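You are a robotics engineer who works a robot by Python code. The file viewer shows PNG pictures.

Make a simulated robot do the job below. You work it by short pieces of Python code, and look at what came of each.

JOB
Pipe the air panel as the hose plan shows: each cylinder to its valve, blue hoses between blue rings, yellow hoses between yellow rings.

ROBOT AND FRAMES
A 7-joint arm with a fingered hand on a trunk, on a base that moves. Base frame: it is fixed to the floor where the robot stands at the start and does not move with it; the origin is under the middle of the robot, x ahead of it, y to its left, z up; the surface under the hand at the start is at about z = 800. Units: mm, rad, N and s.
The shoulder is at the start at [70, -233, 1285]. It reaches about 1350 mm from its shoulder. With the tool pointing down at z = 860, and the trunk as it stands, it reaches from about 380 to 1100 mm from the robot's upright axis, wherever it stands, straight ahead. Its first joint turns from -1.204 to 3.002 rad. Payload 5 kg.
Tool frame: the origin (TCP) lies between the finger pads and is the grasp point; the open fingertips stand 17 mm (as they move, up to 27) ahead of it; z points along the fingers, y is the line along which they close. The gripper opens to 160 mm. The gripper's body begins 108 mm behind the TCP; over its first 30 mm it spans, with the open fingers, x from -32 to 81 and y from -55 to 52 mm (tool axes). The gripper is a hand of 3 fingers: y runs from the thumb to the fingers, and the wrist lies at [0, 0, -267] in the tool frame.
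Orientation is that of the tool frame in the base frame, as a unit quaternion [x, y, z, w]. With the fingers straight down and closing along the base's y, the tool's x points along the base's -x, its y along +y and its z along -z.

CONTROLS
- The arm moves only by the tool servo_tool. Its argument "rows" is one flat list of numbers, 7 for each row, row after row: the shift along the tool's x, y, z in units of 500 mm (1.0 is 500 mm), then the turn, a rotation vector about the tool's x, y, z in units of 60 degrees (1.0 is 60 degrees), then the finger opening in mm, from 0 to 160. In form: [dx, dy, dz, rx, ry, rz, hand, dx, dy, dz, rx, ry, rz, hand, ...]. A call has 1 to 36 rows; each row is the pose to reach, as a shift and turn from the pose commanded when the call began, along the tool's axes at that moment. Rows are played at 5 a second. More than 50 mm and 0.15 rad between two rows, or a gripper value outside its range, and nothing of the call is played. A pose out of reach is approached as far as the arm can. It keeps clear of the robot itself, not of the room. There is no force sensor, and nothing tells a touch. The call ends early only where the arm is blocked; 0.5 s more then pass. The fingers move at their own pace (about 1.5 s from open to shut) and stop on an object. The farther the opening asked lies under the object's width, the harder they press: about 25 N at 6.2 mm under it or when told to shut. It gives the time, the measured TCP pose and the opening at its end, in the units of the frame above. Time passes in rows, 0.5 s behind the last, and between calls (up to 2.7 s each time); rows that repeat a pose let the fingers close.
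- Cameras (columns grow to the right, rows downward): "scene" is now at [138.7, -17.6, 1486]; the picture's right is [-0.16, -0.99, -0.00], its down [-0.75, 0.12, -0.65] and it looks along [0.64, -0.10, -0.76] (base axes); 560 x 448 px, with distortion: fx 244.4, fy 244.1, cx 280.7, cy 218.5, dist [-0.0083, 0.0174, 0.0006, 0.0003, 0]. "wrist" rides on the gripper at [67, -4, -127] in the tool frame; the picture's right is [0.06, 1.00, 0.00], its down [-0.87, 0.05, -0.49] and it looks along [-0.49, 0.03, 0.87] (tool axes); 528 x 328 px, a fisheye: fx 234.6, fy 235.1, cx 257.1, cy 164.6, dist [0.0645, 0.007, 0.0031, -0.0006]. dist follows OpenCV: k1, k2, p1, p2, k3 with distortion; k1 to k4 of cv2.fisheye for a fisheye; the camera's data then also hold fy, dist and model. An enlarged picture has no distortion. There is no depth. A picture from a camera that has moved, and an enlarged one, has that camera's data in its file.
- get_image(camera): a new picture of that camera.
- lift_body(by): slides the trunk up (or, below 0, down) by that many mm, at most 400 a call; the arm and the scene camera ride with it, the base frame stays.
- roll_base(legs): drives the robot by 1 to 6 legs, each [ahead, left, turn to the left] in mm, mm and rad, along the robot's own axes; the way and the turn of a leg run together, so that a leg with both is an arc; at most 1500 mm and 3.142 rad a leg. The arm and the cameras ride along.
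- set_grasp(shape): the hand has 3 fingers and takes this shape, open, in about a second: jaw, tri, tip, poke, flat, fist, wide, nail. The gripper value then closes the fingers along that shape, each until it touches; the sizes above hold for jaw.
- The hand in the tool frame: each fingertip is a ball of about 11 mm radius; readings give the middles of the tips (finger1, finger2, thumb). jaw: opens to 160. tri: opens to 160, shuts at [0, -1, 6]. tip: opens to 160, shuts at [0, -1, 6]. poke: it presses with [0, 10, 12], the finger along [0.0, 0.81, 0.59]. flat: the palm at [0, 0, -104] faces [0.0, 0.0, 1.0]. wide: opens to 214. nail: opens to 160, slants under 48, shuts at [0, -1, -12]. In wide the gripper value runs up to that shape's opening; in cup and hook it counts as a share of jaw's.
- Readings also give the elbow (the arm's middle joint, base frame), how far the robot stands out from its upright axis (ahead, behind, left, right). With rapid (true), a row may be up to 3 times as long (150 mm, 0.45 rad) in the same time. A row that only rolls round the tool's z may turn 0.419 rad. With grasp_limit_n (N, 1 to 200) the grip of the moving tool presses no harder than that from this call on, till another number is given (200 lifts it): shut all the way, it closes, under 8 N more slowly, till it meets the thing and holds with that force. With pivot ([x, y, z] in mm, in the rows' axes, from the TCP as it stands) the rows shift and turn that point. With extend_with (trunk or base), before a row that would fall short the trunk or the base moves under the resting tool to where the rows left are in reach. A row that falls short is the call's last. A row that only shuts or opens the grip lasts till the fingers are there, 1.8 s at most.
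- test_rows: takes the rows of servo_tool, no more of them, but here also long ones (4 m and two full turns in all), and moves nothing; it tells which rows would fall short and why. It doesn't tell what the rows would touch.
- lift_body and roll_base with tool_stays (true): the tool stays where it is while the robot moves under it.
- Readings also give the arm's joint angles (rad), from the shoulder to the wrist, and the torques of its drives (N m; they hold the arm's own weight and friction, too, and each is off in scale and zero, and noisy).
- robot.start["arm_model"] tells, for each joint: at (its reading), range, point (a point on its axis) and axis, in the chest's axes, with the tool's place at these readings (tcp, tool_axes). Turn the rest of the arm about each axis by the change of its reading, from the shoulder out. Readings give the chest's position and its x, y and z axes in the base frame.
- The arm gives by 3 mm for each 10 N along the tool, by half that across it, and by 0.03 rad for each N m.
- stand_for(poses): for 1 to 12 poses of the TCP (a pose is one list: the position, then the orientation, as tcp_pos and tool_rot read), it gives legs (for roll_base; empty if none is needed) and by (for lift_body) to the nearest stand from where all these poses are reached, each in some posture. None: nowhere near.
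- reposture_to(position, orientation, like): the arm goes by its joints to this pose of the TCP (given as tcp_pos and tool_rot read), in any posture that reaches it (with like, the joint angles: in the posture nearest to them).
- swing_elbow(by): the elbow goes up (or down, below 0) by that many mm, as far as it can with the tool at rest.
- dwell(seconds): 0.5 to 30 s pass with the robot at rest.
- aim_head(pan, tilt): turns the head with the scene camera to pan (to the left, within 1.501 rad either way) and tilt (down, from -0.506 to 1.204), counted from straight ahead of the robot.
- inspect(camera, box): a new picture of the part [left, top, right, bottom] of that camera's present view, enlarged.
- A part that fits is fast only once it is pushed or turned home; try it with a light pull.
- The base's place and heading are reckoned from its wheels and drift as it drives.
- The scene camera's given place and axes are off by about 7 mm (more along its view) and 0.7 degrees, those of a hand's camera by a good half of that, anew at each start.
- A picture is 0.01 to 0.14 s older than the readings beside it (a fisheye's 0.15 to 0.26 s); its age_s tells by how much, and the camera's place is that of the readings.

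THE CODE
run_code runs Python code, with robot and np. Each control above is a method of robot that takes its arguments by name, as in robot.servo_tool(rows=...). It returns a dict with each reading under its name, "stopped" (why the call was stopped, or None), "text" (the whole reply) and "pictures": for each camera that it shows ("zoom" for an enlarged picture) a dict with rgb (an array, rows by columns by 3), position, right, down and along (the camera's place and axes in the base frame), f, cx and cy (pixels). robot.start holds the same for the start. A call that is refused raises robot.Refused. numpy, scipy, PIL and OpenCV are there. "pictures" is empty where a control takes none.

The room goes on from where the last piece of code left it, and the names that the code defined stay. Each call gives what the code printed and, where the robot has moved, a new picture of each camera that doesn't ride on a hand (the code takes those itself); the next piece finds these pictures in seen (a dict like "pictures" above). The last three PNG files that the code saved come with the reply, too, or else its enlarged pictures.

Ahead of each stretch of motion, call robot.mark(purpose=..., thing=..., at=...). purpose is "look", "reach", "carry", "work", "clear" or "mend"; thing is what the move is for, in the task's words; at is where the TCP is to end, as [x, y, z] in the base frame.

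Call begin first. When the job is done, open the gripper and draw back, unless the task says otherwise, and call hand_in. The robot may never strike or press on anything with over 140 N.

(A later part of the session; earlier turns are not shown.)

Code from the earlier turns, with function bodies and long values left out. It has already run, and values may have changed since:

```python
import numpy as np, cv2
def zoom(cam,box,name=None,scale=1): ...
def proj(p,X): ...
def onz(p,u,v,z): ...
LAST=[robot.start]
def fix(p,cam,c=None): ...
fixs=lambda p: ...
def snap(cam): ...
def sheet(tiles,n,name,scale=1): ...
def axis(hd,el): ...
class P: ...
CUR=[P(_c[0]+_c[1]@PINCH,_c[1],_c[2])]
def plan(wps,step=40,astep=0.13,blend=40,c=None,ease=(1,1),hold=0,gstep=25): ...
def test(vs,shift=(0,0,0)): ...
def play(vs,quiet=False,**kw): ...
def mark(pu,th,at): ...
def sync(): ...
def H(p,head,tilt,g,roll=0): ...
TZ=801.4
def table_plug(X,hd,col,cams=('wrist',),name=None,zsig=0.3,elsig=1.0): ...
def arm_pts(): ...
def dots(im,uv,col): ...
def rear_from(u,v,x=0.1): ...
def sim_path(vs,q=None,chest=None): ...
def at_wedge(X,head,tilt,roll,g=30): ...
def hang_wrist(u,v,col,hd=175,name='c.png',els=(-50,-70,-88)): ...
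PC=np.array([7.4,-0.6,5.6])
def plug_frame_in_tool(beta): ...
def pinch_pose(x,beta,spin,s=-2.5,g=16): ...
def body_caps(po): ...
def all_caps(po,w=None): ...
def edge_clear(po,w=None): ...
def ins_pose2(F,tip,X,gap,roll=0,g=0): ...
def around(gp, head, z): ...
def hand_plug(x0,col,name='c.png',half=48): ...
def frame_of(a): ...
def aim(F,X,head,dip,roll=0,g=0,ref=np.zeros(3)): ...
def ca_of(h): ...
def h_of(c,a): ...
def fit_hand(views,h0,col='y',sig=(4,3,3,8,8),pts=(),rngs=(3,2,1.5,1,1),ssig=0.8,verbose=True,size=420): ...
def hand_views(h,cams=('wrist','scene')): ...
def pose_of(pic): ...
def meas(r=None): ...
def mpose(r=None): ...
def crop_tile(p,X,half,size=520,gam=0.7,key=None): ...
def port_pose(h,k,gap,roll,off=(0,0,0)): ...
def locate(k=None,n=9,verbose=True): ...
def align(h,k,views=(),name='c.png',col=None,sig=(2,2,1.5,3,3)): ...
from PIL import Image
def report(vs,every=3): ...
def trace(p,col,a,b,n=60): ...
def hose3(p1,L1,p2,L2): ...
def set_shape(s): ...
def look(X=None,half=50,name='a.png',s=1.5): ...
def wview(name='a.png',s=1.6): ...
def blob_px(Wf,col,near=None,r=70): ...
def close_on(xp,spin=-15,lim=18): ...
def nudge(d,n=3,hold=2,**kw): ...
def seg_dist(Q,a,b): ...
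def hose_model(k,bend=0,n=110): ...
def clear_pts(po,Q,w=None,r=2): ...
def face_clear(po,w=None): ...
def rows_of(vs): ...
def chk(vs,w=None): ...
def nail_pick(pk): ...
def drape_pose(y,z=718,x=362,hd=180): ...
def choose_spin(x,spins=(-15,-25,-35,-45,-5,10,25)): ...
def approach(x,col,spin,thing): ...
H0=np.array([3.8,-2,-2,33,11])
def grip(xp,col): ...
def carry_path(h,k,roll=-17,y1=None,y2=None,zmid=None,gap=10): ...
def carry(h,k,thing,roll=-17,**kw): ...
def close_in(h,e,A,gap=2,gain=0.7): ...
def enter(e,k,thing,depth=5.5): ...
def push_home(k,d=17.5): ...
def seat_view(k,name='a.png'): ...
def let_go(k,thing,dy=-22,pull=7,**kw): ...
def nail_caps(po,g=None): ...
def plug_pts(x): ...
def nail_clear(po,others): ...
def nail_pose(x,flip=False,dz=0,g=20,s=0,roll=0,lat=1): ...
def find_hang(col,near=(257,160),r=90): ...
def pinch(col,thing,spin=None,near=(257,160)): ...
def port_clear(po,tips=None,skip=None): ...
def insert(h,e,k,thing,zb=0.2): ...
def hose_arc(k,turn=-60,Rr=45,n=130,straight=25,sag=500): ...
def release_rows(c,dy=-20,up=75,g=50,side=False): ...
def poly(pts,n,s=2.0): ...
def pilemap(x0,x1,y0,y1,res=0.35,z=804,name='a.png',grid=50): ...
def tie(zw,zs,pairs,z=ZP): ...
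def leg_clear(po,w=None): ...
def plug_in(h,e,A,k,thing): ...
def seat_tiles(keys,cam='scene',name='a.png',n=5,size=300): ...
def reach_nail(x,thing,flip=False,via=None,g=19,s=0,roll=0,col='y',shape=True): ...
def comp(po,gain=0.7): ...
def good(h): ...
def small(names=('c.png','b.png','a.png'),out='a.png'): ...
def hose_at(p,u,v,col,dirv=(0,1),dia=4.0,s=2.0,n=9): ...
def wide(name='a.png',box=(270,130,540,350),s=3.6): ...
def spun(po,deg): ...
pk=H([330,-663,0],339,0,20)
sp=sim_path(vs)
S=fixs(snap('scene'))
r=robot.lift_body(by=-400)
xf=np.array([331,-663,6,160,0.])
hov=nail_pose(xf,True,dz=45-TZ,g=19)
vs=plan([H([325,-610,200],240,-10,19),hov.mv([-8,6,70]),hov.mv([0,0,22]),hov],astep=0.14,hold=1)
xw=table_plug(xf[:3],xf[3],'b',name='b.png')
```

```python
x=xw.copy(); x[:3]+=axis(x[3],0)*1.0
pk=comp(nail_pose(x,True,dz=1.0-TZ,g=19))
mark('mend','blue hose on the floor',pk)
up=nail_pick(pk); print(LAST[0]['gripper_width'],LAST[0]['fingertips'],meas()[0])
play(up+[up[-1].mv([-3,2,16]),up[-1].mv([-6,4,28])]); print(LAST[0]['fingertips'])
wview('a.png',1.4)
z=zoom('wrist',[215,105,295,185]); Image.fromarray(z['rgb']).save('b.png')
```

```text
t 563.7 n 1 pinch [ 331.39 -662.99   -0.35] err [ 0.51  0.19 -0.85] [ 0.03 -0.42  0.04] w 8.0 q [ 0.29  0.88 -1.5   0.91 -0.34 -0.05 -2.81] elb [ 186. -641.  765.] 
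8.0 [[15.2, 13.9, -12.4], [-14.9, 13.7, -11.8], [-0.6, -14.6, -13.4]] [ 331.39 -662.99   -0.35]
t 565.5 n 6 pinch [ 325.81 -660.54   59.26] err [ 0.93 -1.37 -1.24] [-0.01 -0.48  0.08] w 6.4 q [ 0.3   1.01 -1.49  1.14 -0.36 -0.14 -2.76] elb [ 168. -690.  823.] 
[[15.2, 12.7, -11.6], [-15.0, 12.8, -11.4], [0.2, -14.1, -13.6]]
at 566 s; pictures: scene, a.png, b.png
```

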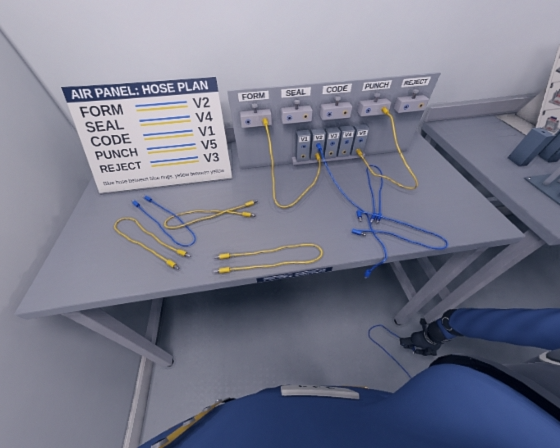

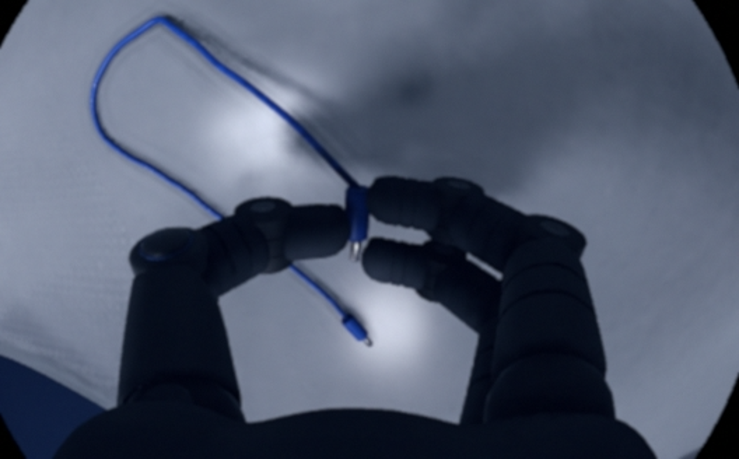

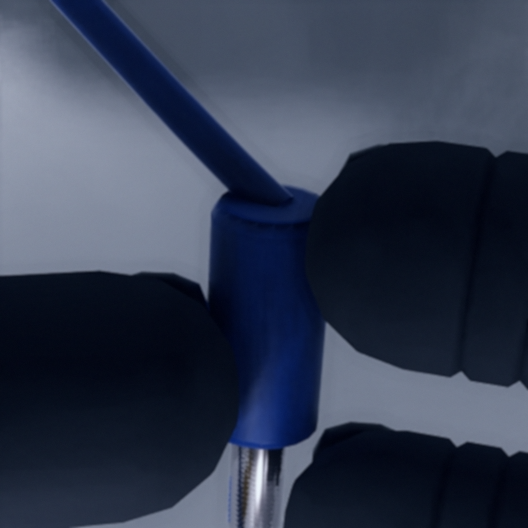

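```python
a1=H([315,-580,260],190,0,0)
vs=plan([H([318,-640,140],300,0,0),a1],astep=0.14)
print(test(vs))
mark('mend','blue hose',np.array([738,-600,806]))
play(vs)
r=robot.lift_body(by=400); LAST[0]=r; print(r['gripper_width'],r['tcp_pos'],r['trunk travel left (down, up)'],r['stopped']); sync()
end=H([738,-600,TZ+3],180,0,0)
vs=plan([H([335,-575,860],180,0,0),H([450,-575,880],180,0,0),H([660,-592,850],180,0,0),end.mv([-8,0,14]),end],blend=50,step=34)
if chk(vs,0):
    play(vs); print(LAST[0]['fingertips'])
look([560,-560,780],80,'a.png',1.5); wview('b.png',1.4)
```

```text
every row is in reach
t 570.1 n 21 pinch [ 313.81 -579.93  259.55] err [-1.19  0.07 -0.45] [ 0.03 -0.04 -0.17] w 4.7 q [-0.04  1.27 -0.95  1.76 -0.61 -0.46 -0.07] elb [  82. -760.  943.] 
0.1 [314.1, -581.3, 656.6] [-925.0, 15.0] None
n 20 face 17 edge -12 wrist 117 q [ 0.71  0.91 -0.89  1.17 -1.32 -0.43  0.03] every row is in reach
t 579.9 n 20 pinch [ 737.51 -598.2   807.76] err [-0.49  1.8   3.36] [0.07 0.12 0.2 ] w 0.1 q [ 0.76  0.94 -0.99  1.21 -1.29 -0.38  0.08] elb [ 329. -670. 1294.] 
[[15.6, 6.8, -11.5], [-15.3, 6.9, -13.0], [-0.2, -7.7, -14.2]]
at 580 s; pictures: scene, a.png, b.png
```

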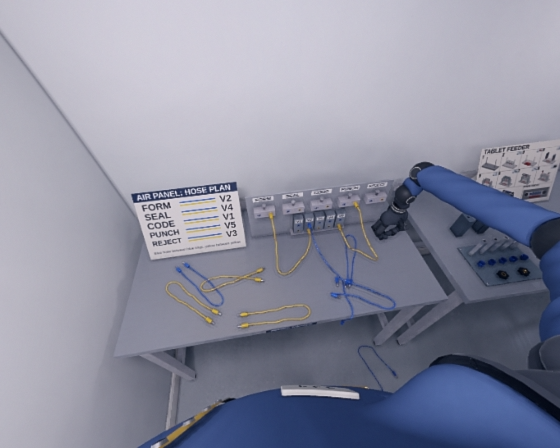

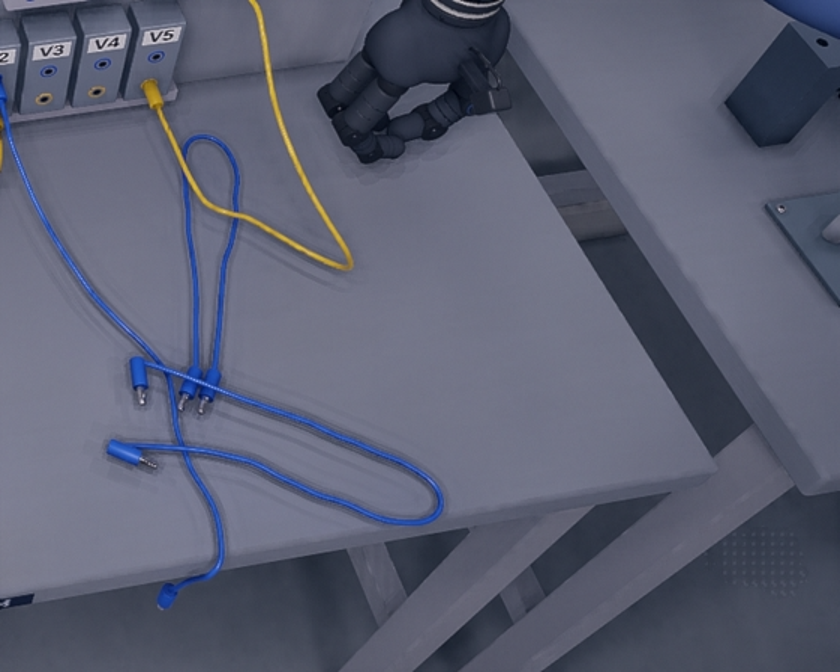

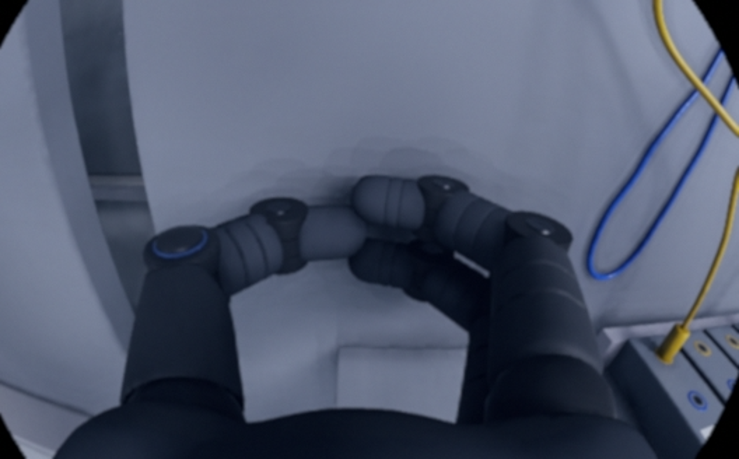

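```python
r=robot.inspect(camera='scene',box=[330,320,430,400]); z=r['pictures']['zoom']
Image.fromarray(z['rgb']).resize((1120,896),Image.BICUBIC).save('a.png'); zf=fixs(z)
S=fixs(snap('scene')); print(onz(S,394,375,6))
xs=table_plug(onz(S,394,375,6),180,'b',cams=('scene',),name='b.png')
print(H0, PC)
```

```text
[ 278.22 -704.07    6.  ]
plug [ 286.12 -708.78    6.01  196.86    6.4 ] [53] 0.89
[ 3.8 -2.  -2.  33.  11. ] [ 7.4 -0.6  5.6]
at 580 s; pictures: a.png, b.png
```

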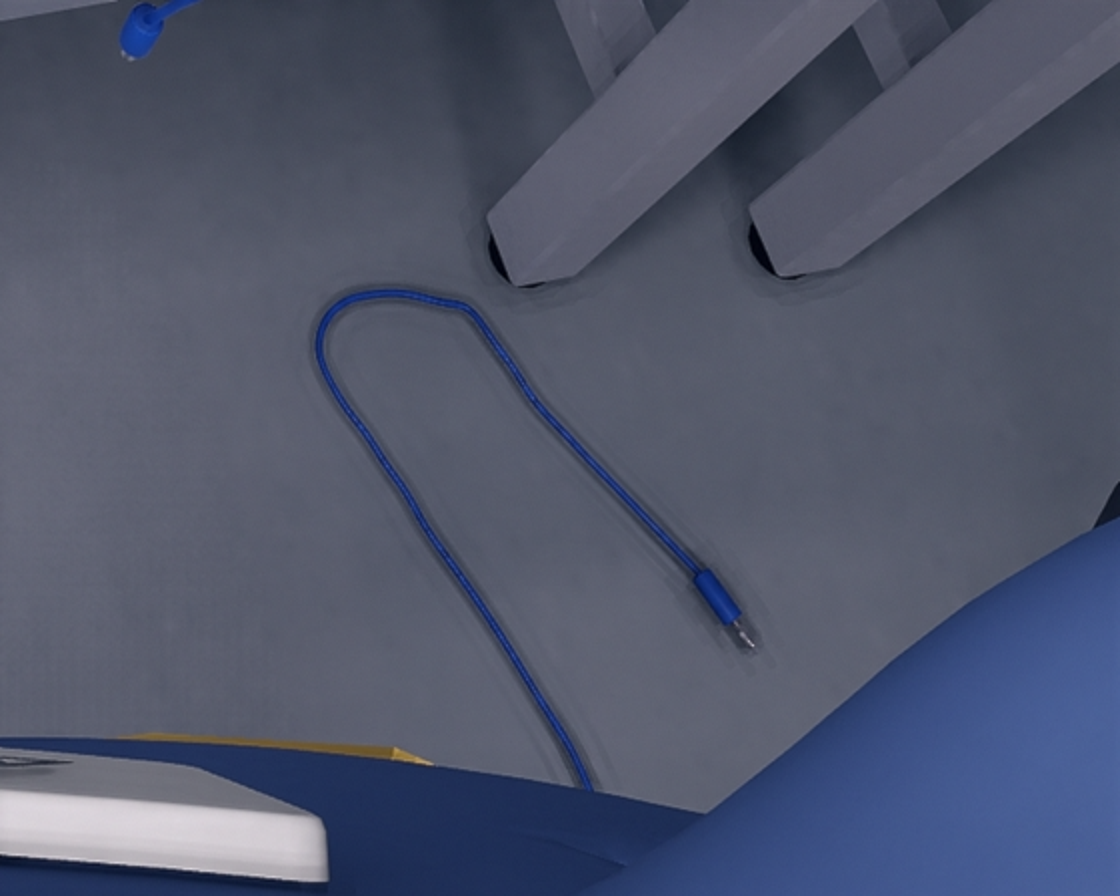

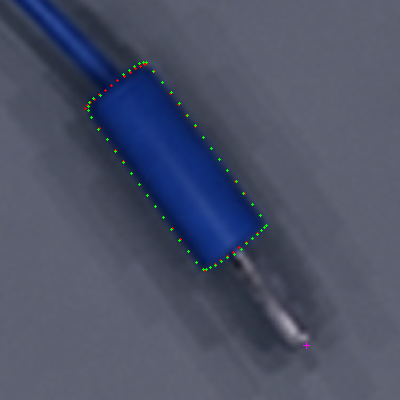

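```python
xf=xs.copy(); xf[4]=0
c=CUR[0]; a0=H([290,-690,600],195,0,19)
vs=plan([c.mv([-25,0,40],g=10),H([480,-610,880],185,0,19),H([320,-640,860],190,0,19),H([295,-680,720],195,0,19),a0],blend=50,step=44)
sp=sim_path(vs); print(test(vs),[np.round(s[1][3]) for s in sp[::5]])
mark('mend','blue hose on the floor',np.r_[xf[:2],0]); play(vs,grasp_limit_n=18)
r=robot.lift_body(by=-400); LAST[0]=r; print(r['tcp_pos'],r['stopped']); sync()
hov=nail_pose(xf,False,dz=45-TZ,g=19)
vs=plan([hov.mv([0,0,22]),hov],hold=1); print(test(vs+[hov.mv([0,0,-45])]))
play(vs); print(LAST[0]['fingertips'])
xw=table_plug(xf[:3],xf[3],'b',name='b.png'); wview('a.png',1.4)
end=H([725,-610,TZ+7],290,0,0)
pk=nail_pose(xw,False,dz=1-TZ,g=19); up=[pk.mv([0,0,d],g=0) for d in(6,14,22,32)]
vs=plan([H([290,-690,200],200,0,0),H([310,-600,600],230,0,0),H([335,-578,870],260,0,0),H([450,-578,885],275,0,0),H([650,-600,850],290,0,0),end.mv([-8,0,14]),end],c=up[-1],blend=50,step=46,ease=(0,1))
print(len(vs),test(vs)); sp=sim_path(up+vs)
for q,pts in sp[::4]+[sp[-1]]: print(np.round(q,2),np.round(pts[3]),np.round(pts[4]),np.round(pts[5]))
print(min(face_clear(v,0) for v in vs))
```

```text
every row is in reach [array([ 326., -678., 1294.]), array([ 167., -770., 1380.]), array([  91., -800., 1527.]), array([  87., -775., 1366.])]
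t 584.0 n 18 pinch [ 289.66 -691.28  603.03] err [-0.34 -1.28  3.03] [-0.   -0.12 -0.06] w 17.9 q [ 0.13  1.28 -1.26  1.51 -0.44 -0.24 -0.25] elb [ 108. -765. 1344.] 
[289.2, -688.9, 201.1] None
every row is in reach
t 591.4 n 7 pinch [ 285.37 -707.73   43.16] err [-0.46  0.09 -1.34] [ 0.16  0.1  -0.11] w 17.9 q [ 0.15  1.   -1.29  1.03 -0.38 -0.08 -0.42] elb [ 133. -688.  809.] 
[[14.7, 19.1, -11.3], [-14.4, 19.7, -12.2], [-0.5, -20.7, -13.0]]
plug [ 286.75 -707.42    6.77  199.54    2.  ] [46] 1.29
29 every row is in reach
[ 0.17  0.9  -1.32  0.87 -0.37 -0.02 -0.5 ] [ 141. -653.  764.] [ 286. -708.  368.] [ 286. -706.  273.]
[ 0.15  1.06 -1.3   1.14 -0.39 -0.12 -0.44] [ 124. -706.  831.] [ 286. -713.  437.] [ 287. -702.  344.]
[ 0.16  1.36 -1.27  1.63 -0.48 -0.26 -0.36] [ 103. -777.  984.] [ 294. -703.  611.] [ 293. -678.  520.]
[ 0.23  1.61 -1.21  2.   -0.63 -0.32 -0.41] [  83. -798. 1120.] [ 308. -668.  783.] [ 301. -639.  694.]
[ 0.33  1.82 -1.07  2.28 -0.85 -0.25 -0.44] [  47. -788. 1241.] [ 321. -623.  960.] [ 311. -602.  868.]
[ 0.45  2.03 -0.81  2.43 -1.06  0.04 -0.62] [  -7. -752. 1345.] [ 325. -583. 1139.] [ 327. -585. 1045.]
[ 0.17  2.04 -0.28  2.3  -1.2   0.28 -0.94] [  61. -743. 1378.] [ 419. -559. 1239.] [ 435. -579. 1148.]
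[-0.46  2.09  0.22  1.94 -1.13  0.32 -1.24] [ 227. -719. 1374.] [ 593. -571. 1213.] [ 610. -596. 1124.]
[-0.79  2.22  0.37  1.67 -1.01  0.39 -1.34] [ 339. -675. 1357.] [ 705. -580. 1162.] [ 725. -610. 1075.]
[-0.79  2.22  0.37  1.67 -1.01  0.39 -1.34] [ 339. -675. 1357.] [ 705. -580. 1162.] [ 725. -610. 1075.]
16.247678431650343
at 591 s; pictures: scene, b.png, a.png
```

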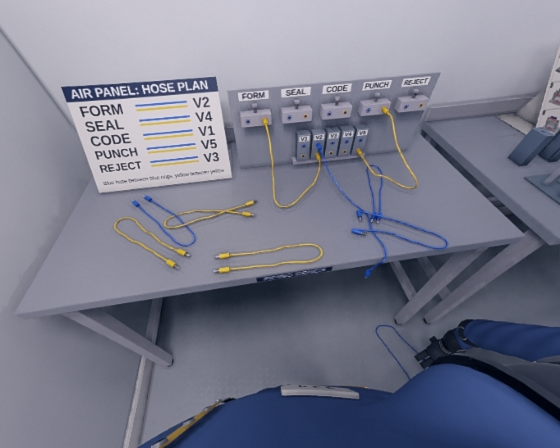

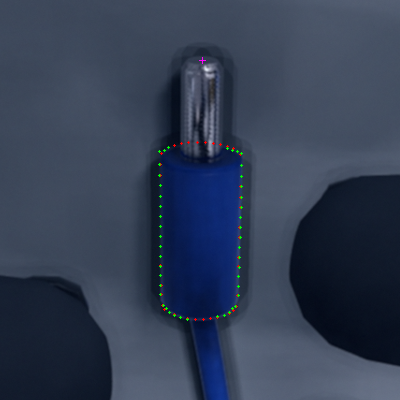

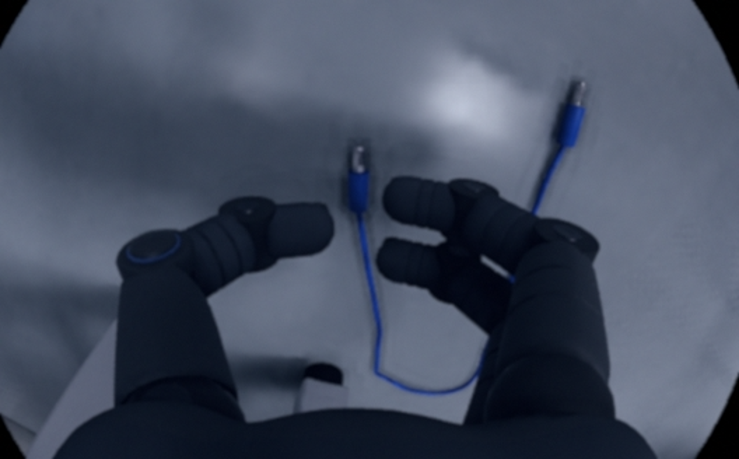

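```python
x=xw.copy(); x[:3]-=axis(x[3],0)*0.8
pk=comp(nail_pose(x,False,dz=0.7-TZ,g=19)); want=nail_pose(x,False,dz=-TZ,g=19).p
mark('mend','blue hose on the floor',pk)
play(plan([pk.mv([0,0,22]),pk],step=18,blend=8,gstep=6),quiet=True)
d=meas()[0]-want; print('off',d)
z=zoom('wrist',[215,115,295,195]); t0=z['rgb']
play([pk.mv([0,0,0],g=0)],grasp_limit_n=5); print(LAST[0]['fingertips'])
t1=zoom('wrist',[215,115,295,195])['rgb']
play([pk.mv([0,0,d],g=0) for d in(6,14,22,32,44)],grasp_limit_n=2); print(LAST[0]['fingertips'])
t2=zoom('wrist',[215,115,295,195])['rgb']
sheet([t0,t1,t2],3,'a.png')
```

```text
off [-0.95 -0.14 -0.13]
t 594.1 n 1 pinch [ 286.04 -706.45   -0.75] err [-1.46 -0.18 -0.95] [ 0.16 -0.08  0.05] w 7.7 q [ 0.17  0.89 -1.32  0.86 -0.35 -0.01 -0.5 ] elb [ 142. -648.  764.] 
[[14.4, 13.1, -11.7], [-14.9, 14.4, -11.7], [-0.5, -15.0, -14.6]]
t 595.6 n 5 pinch [ 287.84 -708.32   44.7 ] err [ 0.34 -2.05  0.5 ] [ 0.04 -0.07  0.05] w 6.1 q [ 0.17  1.   -1.33  1.04 -0.36 -0.07 -0.45] elb [ 133. -685.  807.] 
[[14.1, 11.9, -12.4], [-14.3, 13.1, -11.7], [0.2, -15.0, -14.1]]
at 596 s; pictures: scene, a.png
```

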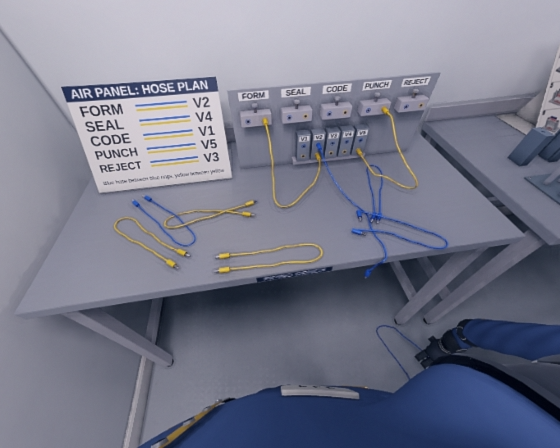

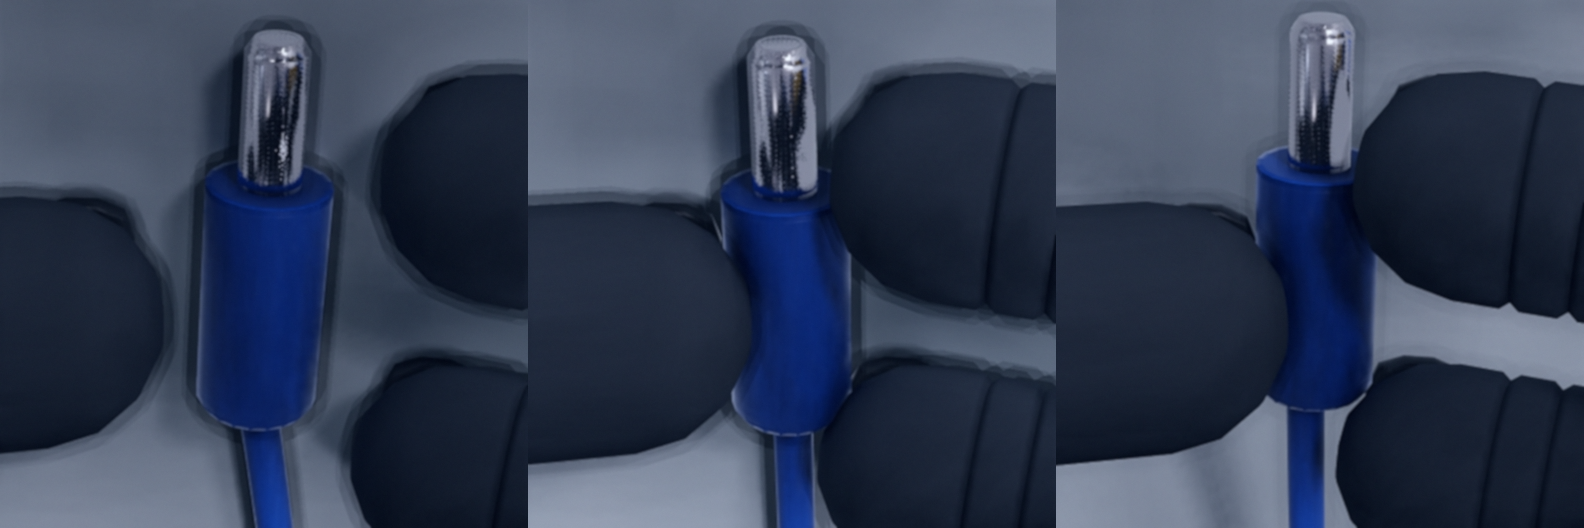

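```python
t0=zoom('wrist',[215,115,295,195])['rgb']
end=H([725,-610,TZ+9],290,0,0)
vs=plan([H([290,-690,200],200,0,0),H([310,-600,600],230,0,0),H([335,-578,870],260,0,0),H([450,-578,885],275,0,0),H([650,-600,850],290,0,0),end.mv([-8,0,14]),end],blend=50,step=46)
i=[j for j,v in enumerate(vs) if v.p[0]>430][0]; print(len(vs),i)
mark('mend','blue hose',end)
play(vs[:i]); t1=zoom('wrist',[215,115,295,195])['rgb']
if LAST[0]['gripper_width']>1.0:
    play(vs[i:]); t2=zoom('wrist',[215,115,295,195])['rgb']
    sheet([t0,t1,t2],3,'b.png')
else: sheet([t0,t1],2,'b.png')
look([560,-560,780],90,'a.png',1.5)
```

```text
29 21
t 600.8 n 21 pinch [ 426.53 -577.84  879.42] err [-1.66  0.59 -1.55] [ 0.    0.18 -0.34] w 0.5 q [ 0.24  2.01 -0.32  2.33 -1.24  0.26 -0.92] elb [  52. -749. 1368.]
at 601 s; pictures: scene, b.png, a.png
```

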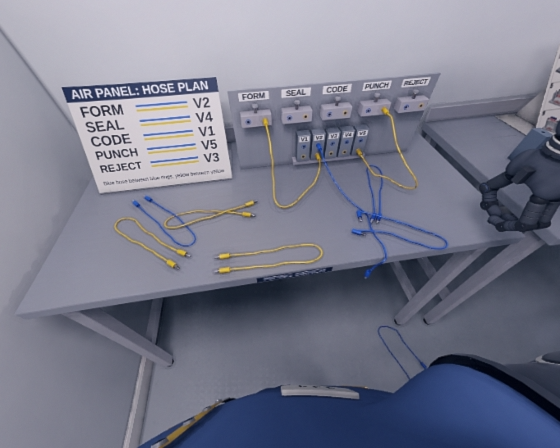

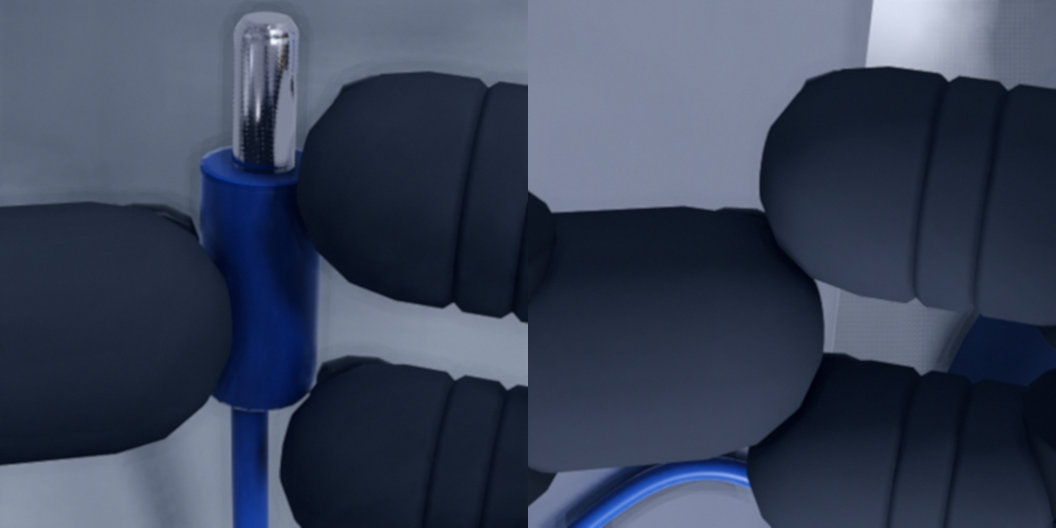

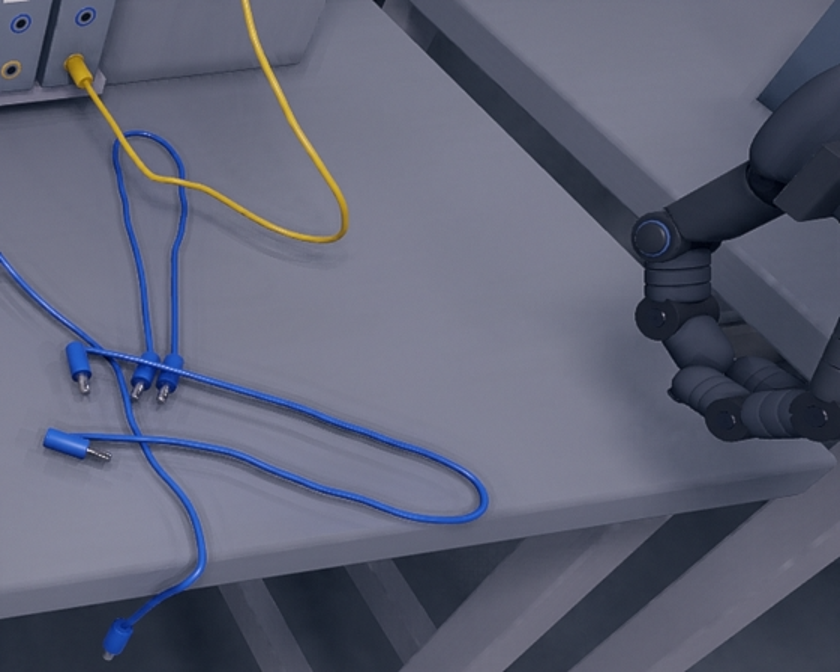

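```python
r=robot.inspect(camera='scene',box=[355,310,455,390]); z=r['pictures']['zoom']
Image.fromarray(z['rgb']).resize((1120,896),Image.BICUBIC).save('a.png'); zf=fixs(z)
wview('b.png',1.6)
```

```text
at 601 s; pictures: a.png, b.png
```

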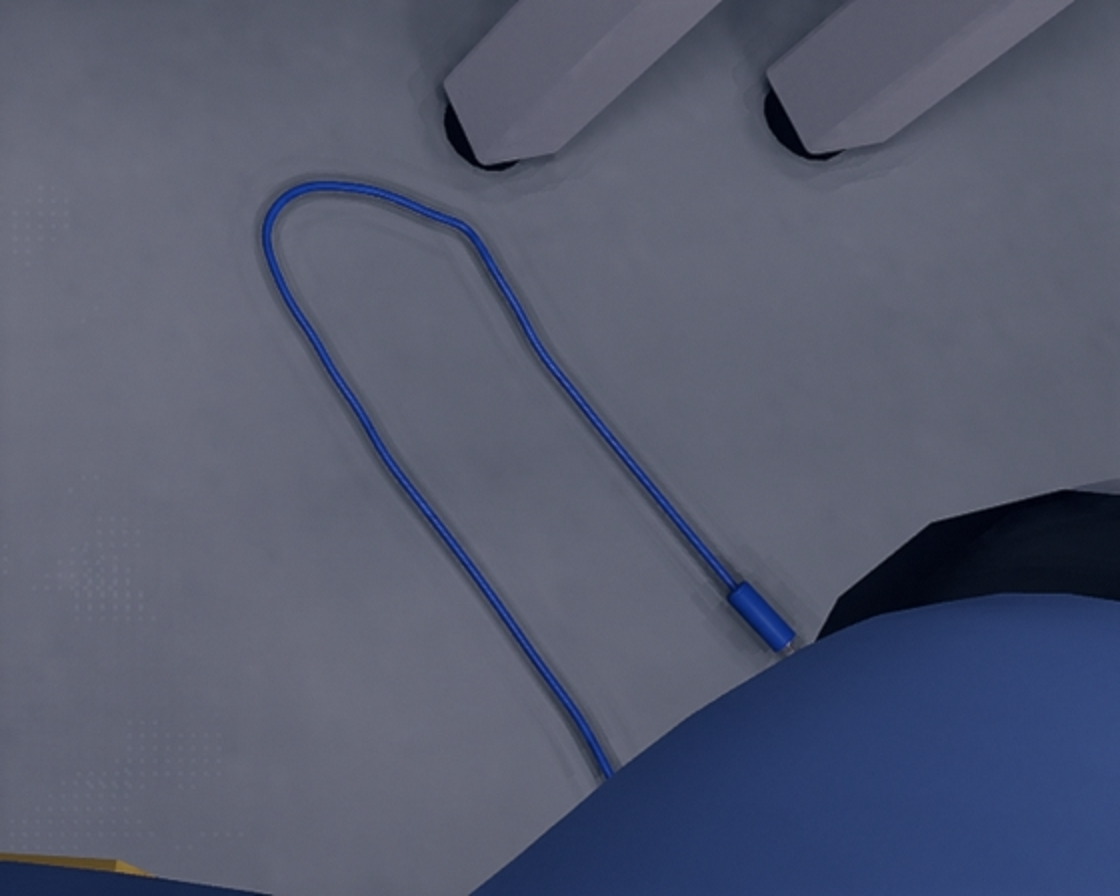

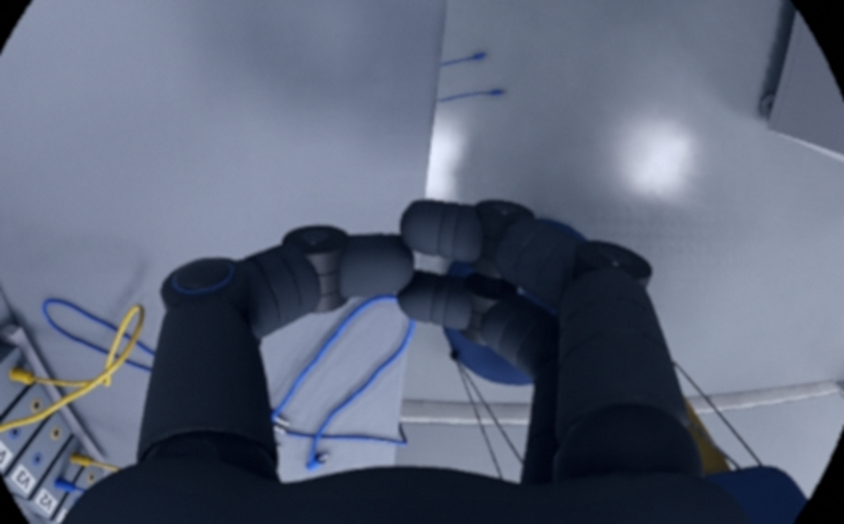

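```python
ZS=zf
Ls=[(735,588),(660,500),(600,428),(545,360),(510,295),(470,232)]
print([np.round(onz(ZS,u/2,v/2,6)) for u,v in Ls])
xs=table_plug(onz(ZS,760/2,617/2,6),200,'b',cams=('scene',))
c=CUR[0]; hov=H([350,-680,75],200,0,30)
vs=plan([H([335,-590,885],262,0,110),H([315,-630,650],235,0,60),H([335,-672,250],203,0,34),hov],c=P(c.p,c.R,160),blend=60,step=46,hold=1)
print(len(vs),test(vs))
mark('mend','blue hose on the floor',hov.mv([0,0,-58])); set_shape('jaw'); play(vs,grasp_limit_n=18)
wview('a.png',1.6)
```

```text
[array([ 269., -690.,    6.]), array([ 305., -676.,    6.]), array([ 335., -665.,    6.]), array([ 365., -655.,    6.]), array([ 393., -652.,    6.]), array([ 421., -647.,    6.])]
plug [ 258.95 -695.62    6.01  206.4    -2.07] [53] 0.75
23 every row is in reach
t 607.2 n 23 pinch [ 348.51 -681.69   76.19] err [-1.49 -1.69  1.19] [ 0.07 -0.05  0.2 ] w 28.0 q [ 0.24  1.02 -1.31  1.12 -0.46 -0.14 -0.43] elb [ 154. -693.  819.]
at 607 s; pictures: scene, a.png
```

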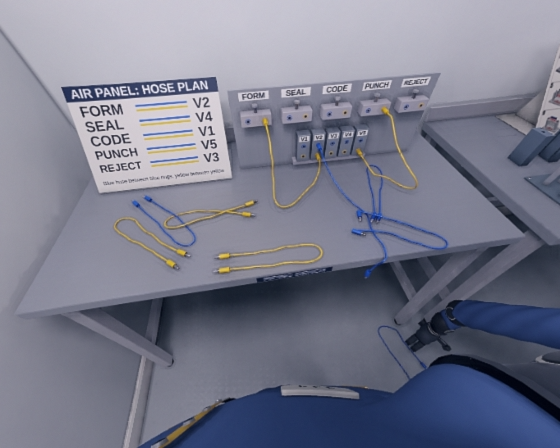

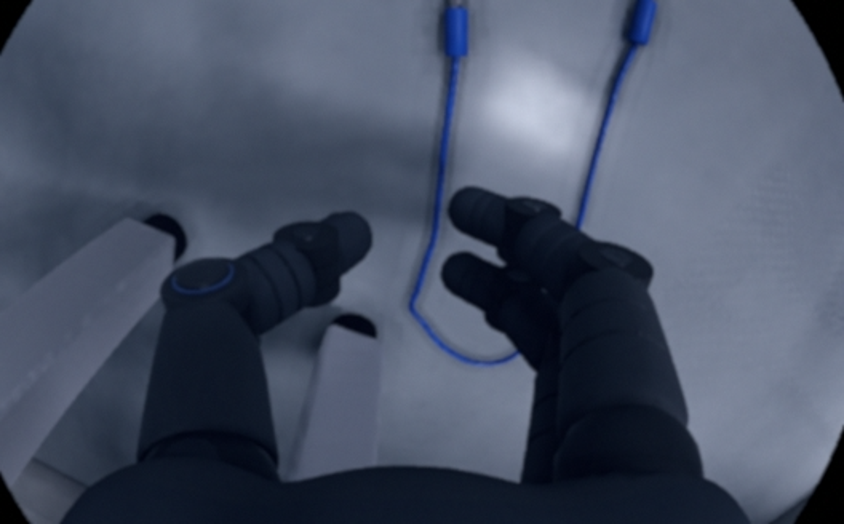

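```python
def blueness(rgb,col='b'):
    f=rgb.astype(float)+4
    return (f[...,2]-f[...,0])/(f[...,2]+f[...,0]) if col=='b' else (f[...,0]+f[...,1]-2*f[...,2])/(f[...,0]+f[...,1]+2*f[...,2])
from scipy.ndimage import map_coordinates
def snap_line(p,L,col='b',rng=8):
    B=blueness(p['rgb'],col); L=np.array(L,float); T=np.gradient(L,axis=0); T/=np.linalg.norm(T,axis=1)[:,None]; N=np.c_[-T[:,1],T[:,0]]; s=np.linspace(-rng,rng,65); out=[]
    for q,n in zip(L,N):
        pts=q+s[:,None]*n; v=map_coordinates(B,[pts[:,1],pts[:,0]],order=1,mode='nearest'); w=np.maximum(0,v-(v.min()+0.45*(v.max()-v.min()))); out.append(q+n*(w@s)/w.sum())
    return np.array(out)
ZW=fix(zoom('wrist',[160,2,380,240]),'wrist'); print(ZW['rgb'].shape)
Wf=fix(snap('wrist'),'wrist')
pw=np.array([(455,58),(447,130),(438,210),(430,250),(413,305)])/1.6
pz=[proj(ZW,onz(Wf,u,v,8)) for u,v in pw]
L2=snap_line(ZW,poly(pz,200,1.0),rng=12); L1=snap_line(ZS,poly(Ls,16,2.0),rng=6)
from scipy.ndimage import gaussian_filter1d
L2=gaussian_filter1d(L2,2,axis=0,mode='nearest')
L2=np.array([np.interp(np.linspace(0,199,800),np.arange(200),L2[:,k]) for k in(0,1)]).T
X3=hose3(ZS,L1,ZW,L2); print(np.round(X3,1))
im=ZW['rgb'].copy(); dots(im,L2[::20],(255,0,0)); Image.fromarray(im).save('a.png')
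```

```text
(528, 528, 3)
[[ 270.1 -691.     4.9    1. ]
 [ 278.5 -687.7    5.8    0. ]
 [ 287.7 -684.5    4.9    0. ]
 [ 297.2 -681.4    4.2    0. ]
 [ 306.7 -678.3    3.2    0. ]
 [ 316.4 -675.     2.7    0. ]
 [ 326.  -671.5    2.5    0. ]
 [ 335.9 -667.9    2.5    0. ]
 [ 345.9 -664.5    2.3    0. ]
 [ 355.9 -661.     2.7    0. ]
 [ 365.9 -657.4    2.6    0. ]
 [ 376.5 -655.     3.2    0. ]
 [ 387.6 -653.8    4.1    0. ]
 [ 398.7 -651.9    4.4    0. ]
 [ 409.9 -650.1    4.9    0. ]
 [ 421.4 -648.5    3.1    0.2]]
at 607 s; pictures: a.png
```

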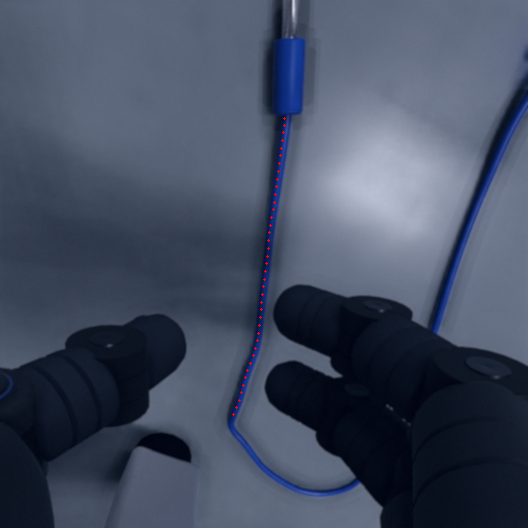

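```python
xw=table_plug(xs[:3],xs[3],'b',name=None); xf=xw.copy(); xf[4]=0
hov=nail_pose(xf,False,dz=45-TZ,g=19)
mark('mend','blue hose on the floor',hov.mv([0,0,-45])); set_shape('nail')
vs=plan([hov.mv([15,5,30],g=30),hov],hold=1,gstep=25); print(test(vs)); play(vs,grasp_limit_n=18)
xw=table_plug(xf[:3],xf[3],'b',name='b.png')
x=xw.copy(); x[:3]-=axis(x[3],0)*0.5
pk=comp(nail_pose(x,False,dz=0.3-TZ,g=19)); want=nail_pose(x,False,dz=-TZ,g=19).p
play(plan([pk.mv([0,0,22]),pk],step=18,blend=8,gstep=6),quiet=True); print('off',meas()[0]-want)
play([pk.mv([0,0,0],g=0)],grasp_limit_n=5); print(LAST[0]['fingertips'])
B=[215,115,295,195]; t0=zoom('wrist',B)['rgb']
play([pk.mv([0,0,d],g=0) for d in(6,14)]); print(LAST[0]['fingertips']); t1=zoom('wrist',B)['rgb']
play([pk.mv([0,0,d],g=0) for d in(22,32,44)],grasp_limit_n=20); print(LAST[0]['fingertips']); t2=zoom('wrist',B)['rgb']
sheet([t0,t1,t2],3,'a.png')
```

```text
plug [ 258.97 -695.7    10.05  205.16   -1.51] [53] 1.98
every row is in reach
t 611.2 n 9 pinch [ 257.65 -696.04   42.8 ] err [-0.89 -1.25 -1.7 ] [-0.01  0.1  -0.05] w 20.5 q [ 0.15  1.02 -1.38  1.09 -0.31 -0.1  -0.51] elb [ 129. -693.  813.] 
plug [ 258.91 -696.1     9.39  205.43    8.68] [46] 1.41
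off [-0.07 -0.43  0.56]
t 613.5 n 1 pinch [ 258.96 -695.46   -0.08] err [-0.59 -1.35  0.12] [ 0.07  0.11 -0.41] w 7.5 q [ 0.15  0.92 -1.38  0.93 -0.3  -0.04 -0.55] elb [ 134. -659.  771.] 
[[15.3, 13.2, -10.8], [-14.7, 14.3, -12.2], [-0.2, -16.1, -13.5]]
t 614.4 n 2 pinch [ 258.17 -696.29   13.21] err [-1.39 -2.18 -0.59] [-0.04 -0.03 -0.39] w 4.6 q [ 0.15  0.95 -1.38  0.98 -0.3  -0.06 -0.54] elb [ 134. -669.  782.] 
[[14.3, 11.8, -12.1], [-15.1, 11.8, -11.9], [0.1, -15.0, -13.9]]
t 615.5 n 3 pinch [ 258.72 -694.64   42.6 ] err [-0.84 -0.53 -1.2 ] [-0.08  0.06 -0.47] w 2.6 q [ 0.14  1.02 -1.37  1.09 -0.32 -0.1  -0.52] elb [ 122. -691.  813.] 
[[15.0, 11.6, -10.8], [-15.3, 11.5, -11.0], [-0.2, -13.5, -13.4]]
at 615 s; pictures: scene, b.png, a.png
```

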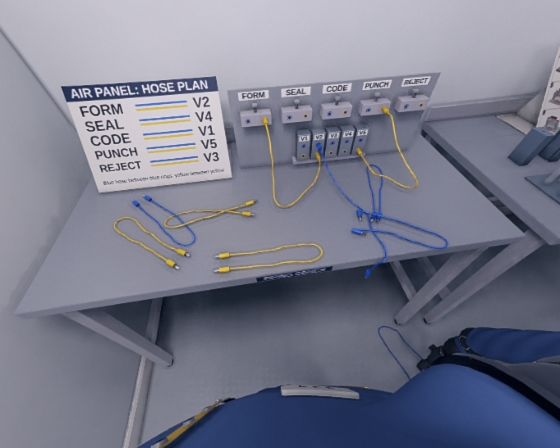

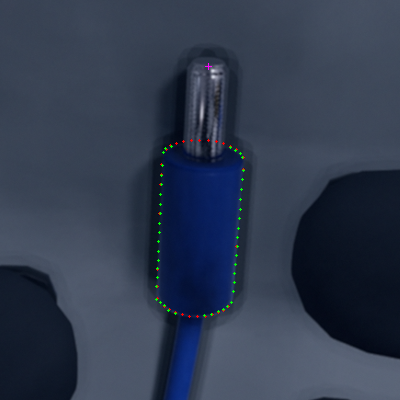

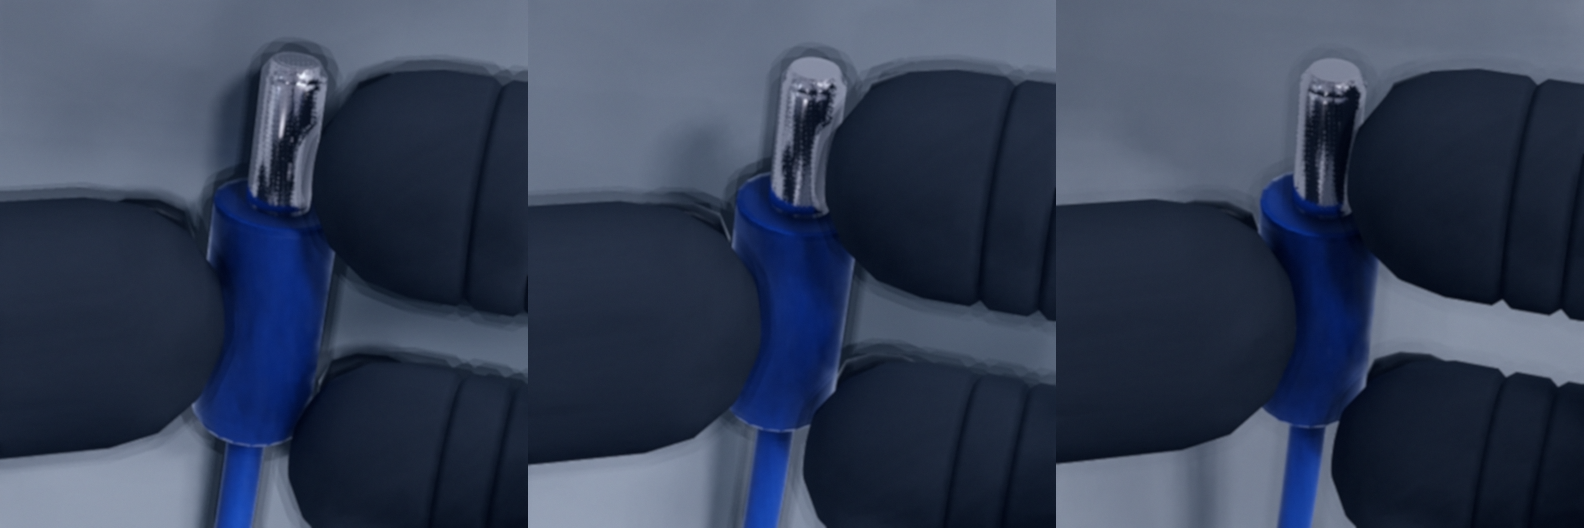

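```python
W1=[H([270,-680,130],262,3,0),H([290,-645,240],325,22,0),H([310,-610,370],348,45,0),H([320,-595,500],352,58,0)]
end=H([715,-600,TZ+14],352,30,0)
W2=[H([335,-582,760],355,60,0),H([360,-578,865],355,60,0),H([470,-580,880],355,55,0),H([640,-592,850],353,40,0),end]
v1=plan(W1,blend=40,step=30,astep=0.12); v2=plan(W2,c=v1[-1],blend=50,step=36)
print(len(v1),len(v2),test(v1+v2)); sp=sim_path(v1+v2)
for q,pts in sp[::6]+[sp[-1]]: print(np.round(q,2),np.round(pts[3]),np.round(pts[4]),np.round(pts[5]))
print(min(face_clear(v,0) for v in v2),[round(edge_clear(v,0)) for v in v2])
t0=zoom('wrist',B)['rgb']; sheet([t0],1,'a.png')
```

```text
29 23 would fall short: row 16, 17, 18, 19, 20, 21, 22, 23, 24, 25, 26, 27, 28, 29, 30, 31, 32, 33 (row 16: joint 3, 7 at its end (1 is at the shoulder); short by 37.0 mm and 0.157 rad; another posture of the arm reaches the last pose; with extend_with the robot looks for a place from which the rows are in reach)
[ 0.16  1.02 -1.38  1.1  -0.33 -0.1  -0.56] [ 125. -694.  812.] [ 260. -702.  409.] [ 260. -693.  315.]
[ 0.29  1.13 -1.56  1.31 -0.32 -0.21 -1.13] [ 144. -727.  872.] [ 272. -689.  467.] [ 270. -673.  375.]
[ 0.38  1.24 -1.69  1.56 -0.19 -0.48 -1.77] [ 143. -753.  926.] [ 248. -652.  526.] [ 252. -623.  436.]
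[ 0.4   1.33 -1.84  1.77  0.25 -0.66 -2.63] [ 123. -771.  970.] [ 169. -625.  573.] [ 201. -584.  494.]
[ 1.01  1.16 -2.98  1.94  1.47 -0.63 -3.38] [ 242. -746.  977.] [  39. -609.  628.] [ 114. -568.  589.]
[ 1.16  1.42 -3.    2.15  1.47 -0.39 -3.65] [ 135. -789. 1061.] [  10. -582.  711.] [  97. -562.  680.]
[ 1.38  2.35 -2.33  2.5   0.27 -0.25 -3.67] [-307. -655. 1177.] [  19. -573.  916.] [ 105. -561.  880.]
[-0.67  2.5  -1.19  2.58  1.43 -0.39 -3.16] [ 342. -600. 1461.] [ 160. -589. 1076.] [ 236. -560. 1027.]
[-0.5   2.63 -0.56  2.21  0.27 -0.3  -2.21] [ 324. -527. 1538.] [ 456. -585. 1138.] [ 495. -573. 1053.]
[-0.6   2.63 -0.41  2.04  0.1  -0.11 -2.08] [ 364. -523. 1514.] [ 544. -581. 1132.] [ 583. -581. 1047.]
65.31360967558449 [191, 176, 160, 149, 120, 96, 72, 58, 52, 48, 51, 46, 44, 47, 46, 42, 36, 31, 24, 14, 2, -7, -11]
at 615 s; pictures: scene, a.png
```

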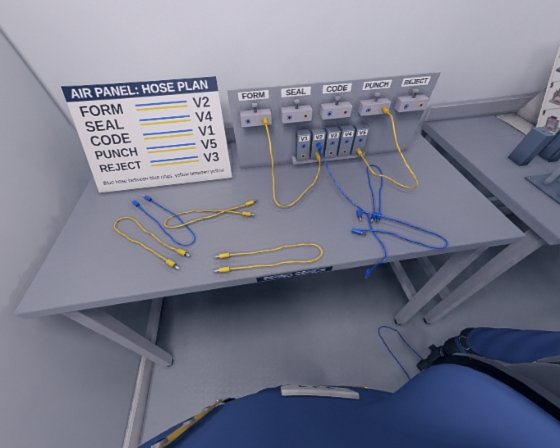

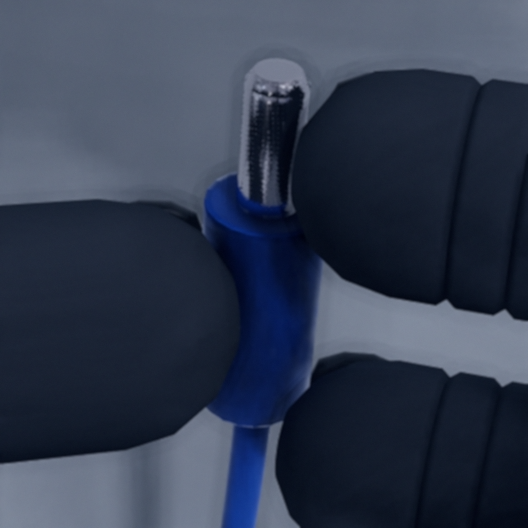

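```python
W1=[H([272,-675,140],150,5,0),H([290,-630,260],100,25,0),H([305,-595,380],72,45,0),H([315,-580,500],62,55,0)]
end=H([715,-600,TZ+14],55,30,0)
W2=[H([335,-578,760],58,58,0),H([360,-578,865],55,58,0),H([470,-580,880],55,55,0),H([640,-592,850],55,40,0),end]
v1=plan(W1,blend=40,step=30,astep=0.12); v2=plan(W2,c=v1[-1],blend=50,step=36)
print(len(v1),len(v2),test(v1+v2)); sp=sim_path(v1+v2)
for q,pts in sp[::5]+[sp[-1]]: print(np.round(q,2),np.round(pts[3]),np.round(pts[4]),np.round(pts[5]))
print(min(face_clear(v,0) for v in v2),[round(edge_clear(v,0)) for v in v2])
sheet([t0],1,'a.png')
```

```text
27 23 every row is in reach
[ 0.15  1.02 -1.35  1.1  -0.34 -0.1  -0.48] [ 122. -694.  811.] [ 261. -703.  409.] [ 261. -693.  315.]
[ 0.08  1.1  -1.19  1.25 -0.49 -0.17  0.07] [ 104. -720.  849.] [ 285. -705.  464.] [ 282. -687.  371.]
[ 0.03  1.18 -1.03  1.36 -0.67 -0.09  0.66] [  93. -741.  888.] [ 316. -722.  525.] [ 306. -700.  434.]
[-0.05  1.26 -0.89  1.43 -0.74  0.18  1.2 ] [  79. -761.  933.] [ 322. -755.  584.] [ 312. -736.  492.]
[-0.38  1.44 -0.73  1.58 -0.31  0.58  1.79] [  56. -789. 1032.] [ 245. -784.  651.] [ 260. -773.  559.]
[-0.61  1.69 -0.83  1.76  0.46  0.67  2.32] [ 107. -796. 1147.] [ 163. -786.  725.] [ 215. -774.  647.]
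[-0.56  1.91 -1.02  1.92  0.76  0.64  2.49] [ 165. -776. 1254.] [ 152. -787.  828.] [ 213. -772.  758.]
[-0.4   2.19 -1.25  2.1   0.99  0.69  2.67] [ 191. -714. 1402.] [ 147. -779.  983.] [ 217. -768.  922.]
[-0.2   2.33 -1.1   2.1   0.8   0.67  2.92] [ 151. -668. 1483.] [ 252. -770. 1082.] [ 330. -759. 1029.]
[-0.25  2.21 -0.56  1.92  0.16  0.61  2.96] [ 174. -698. 1434.] [ 455. -740. 1117.] [ 523. -735. 1052.]
[-0.52  2.23 -0.21  1.75 -0.1   0.59  2.96] [ 265. -685. 1407.] [ 578. -705. 1119.] [ 638. -709. 1046.]
37.62129606595363 [163, 146, 128, 112, 83, 57, 42, 38, 36, 38, 39, 41, 44, 47, 46, 42, 36, 31, 24, 14, 2, -7, -11]
at 615 s; pictures: scene, a.png
```

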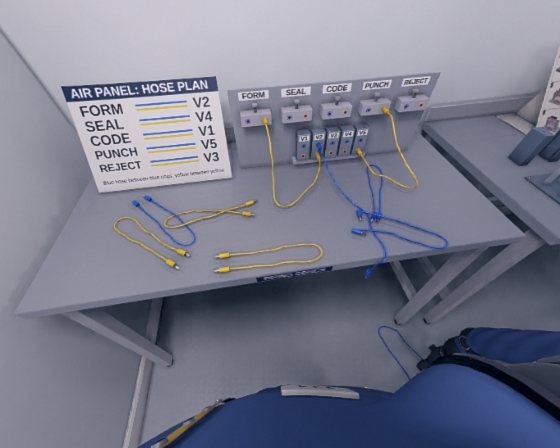

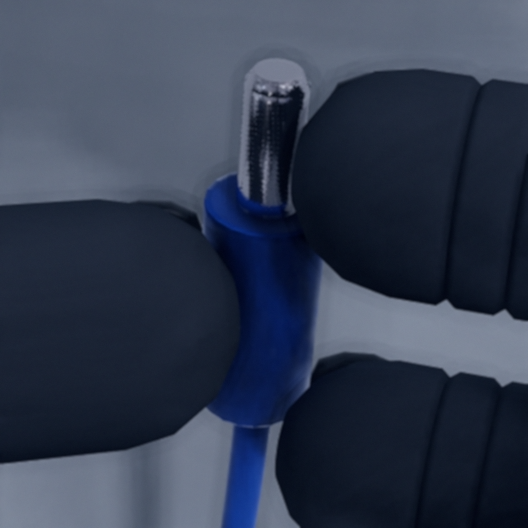

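```python
W1=[H([272,-675,140],150,5,0),H([290,-630,260],102,25,0),H([305,-595,380],78,45,0),H([315,-580,540],70,55,0)]
end=H([715,-600,TZ+14],70,30,0)
v1=plan(W1,blend=40,step=30,astep=0.12)
mark('mend','blue hose',end); play(v1); print(LAST[0]['fingertips'])
t1=zoom('wrist',B)['rgb']; sheet([t0,t1],2,'b.png'); look([320,-600,300],70,'a.png',1.3)
```

```text
t 622.0 n 28 pinch [ 315.79 -580.12  537.94] err [ 0.79 -0.12 -2.06] [-0.12  0.11 -0.02] w 2.2 q [-0.47  1.77 -0.94  1.81  0.39  0.76  2.25] elb [ 126. -794. 1198.] 
[[15.2, 11.3, -11.4], [-15.3, 11.5, -11.0], [-0.2, -13.5, -13.4]]
at 623 s; pictures: scene, b.png, a.png
```

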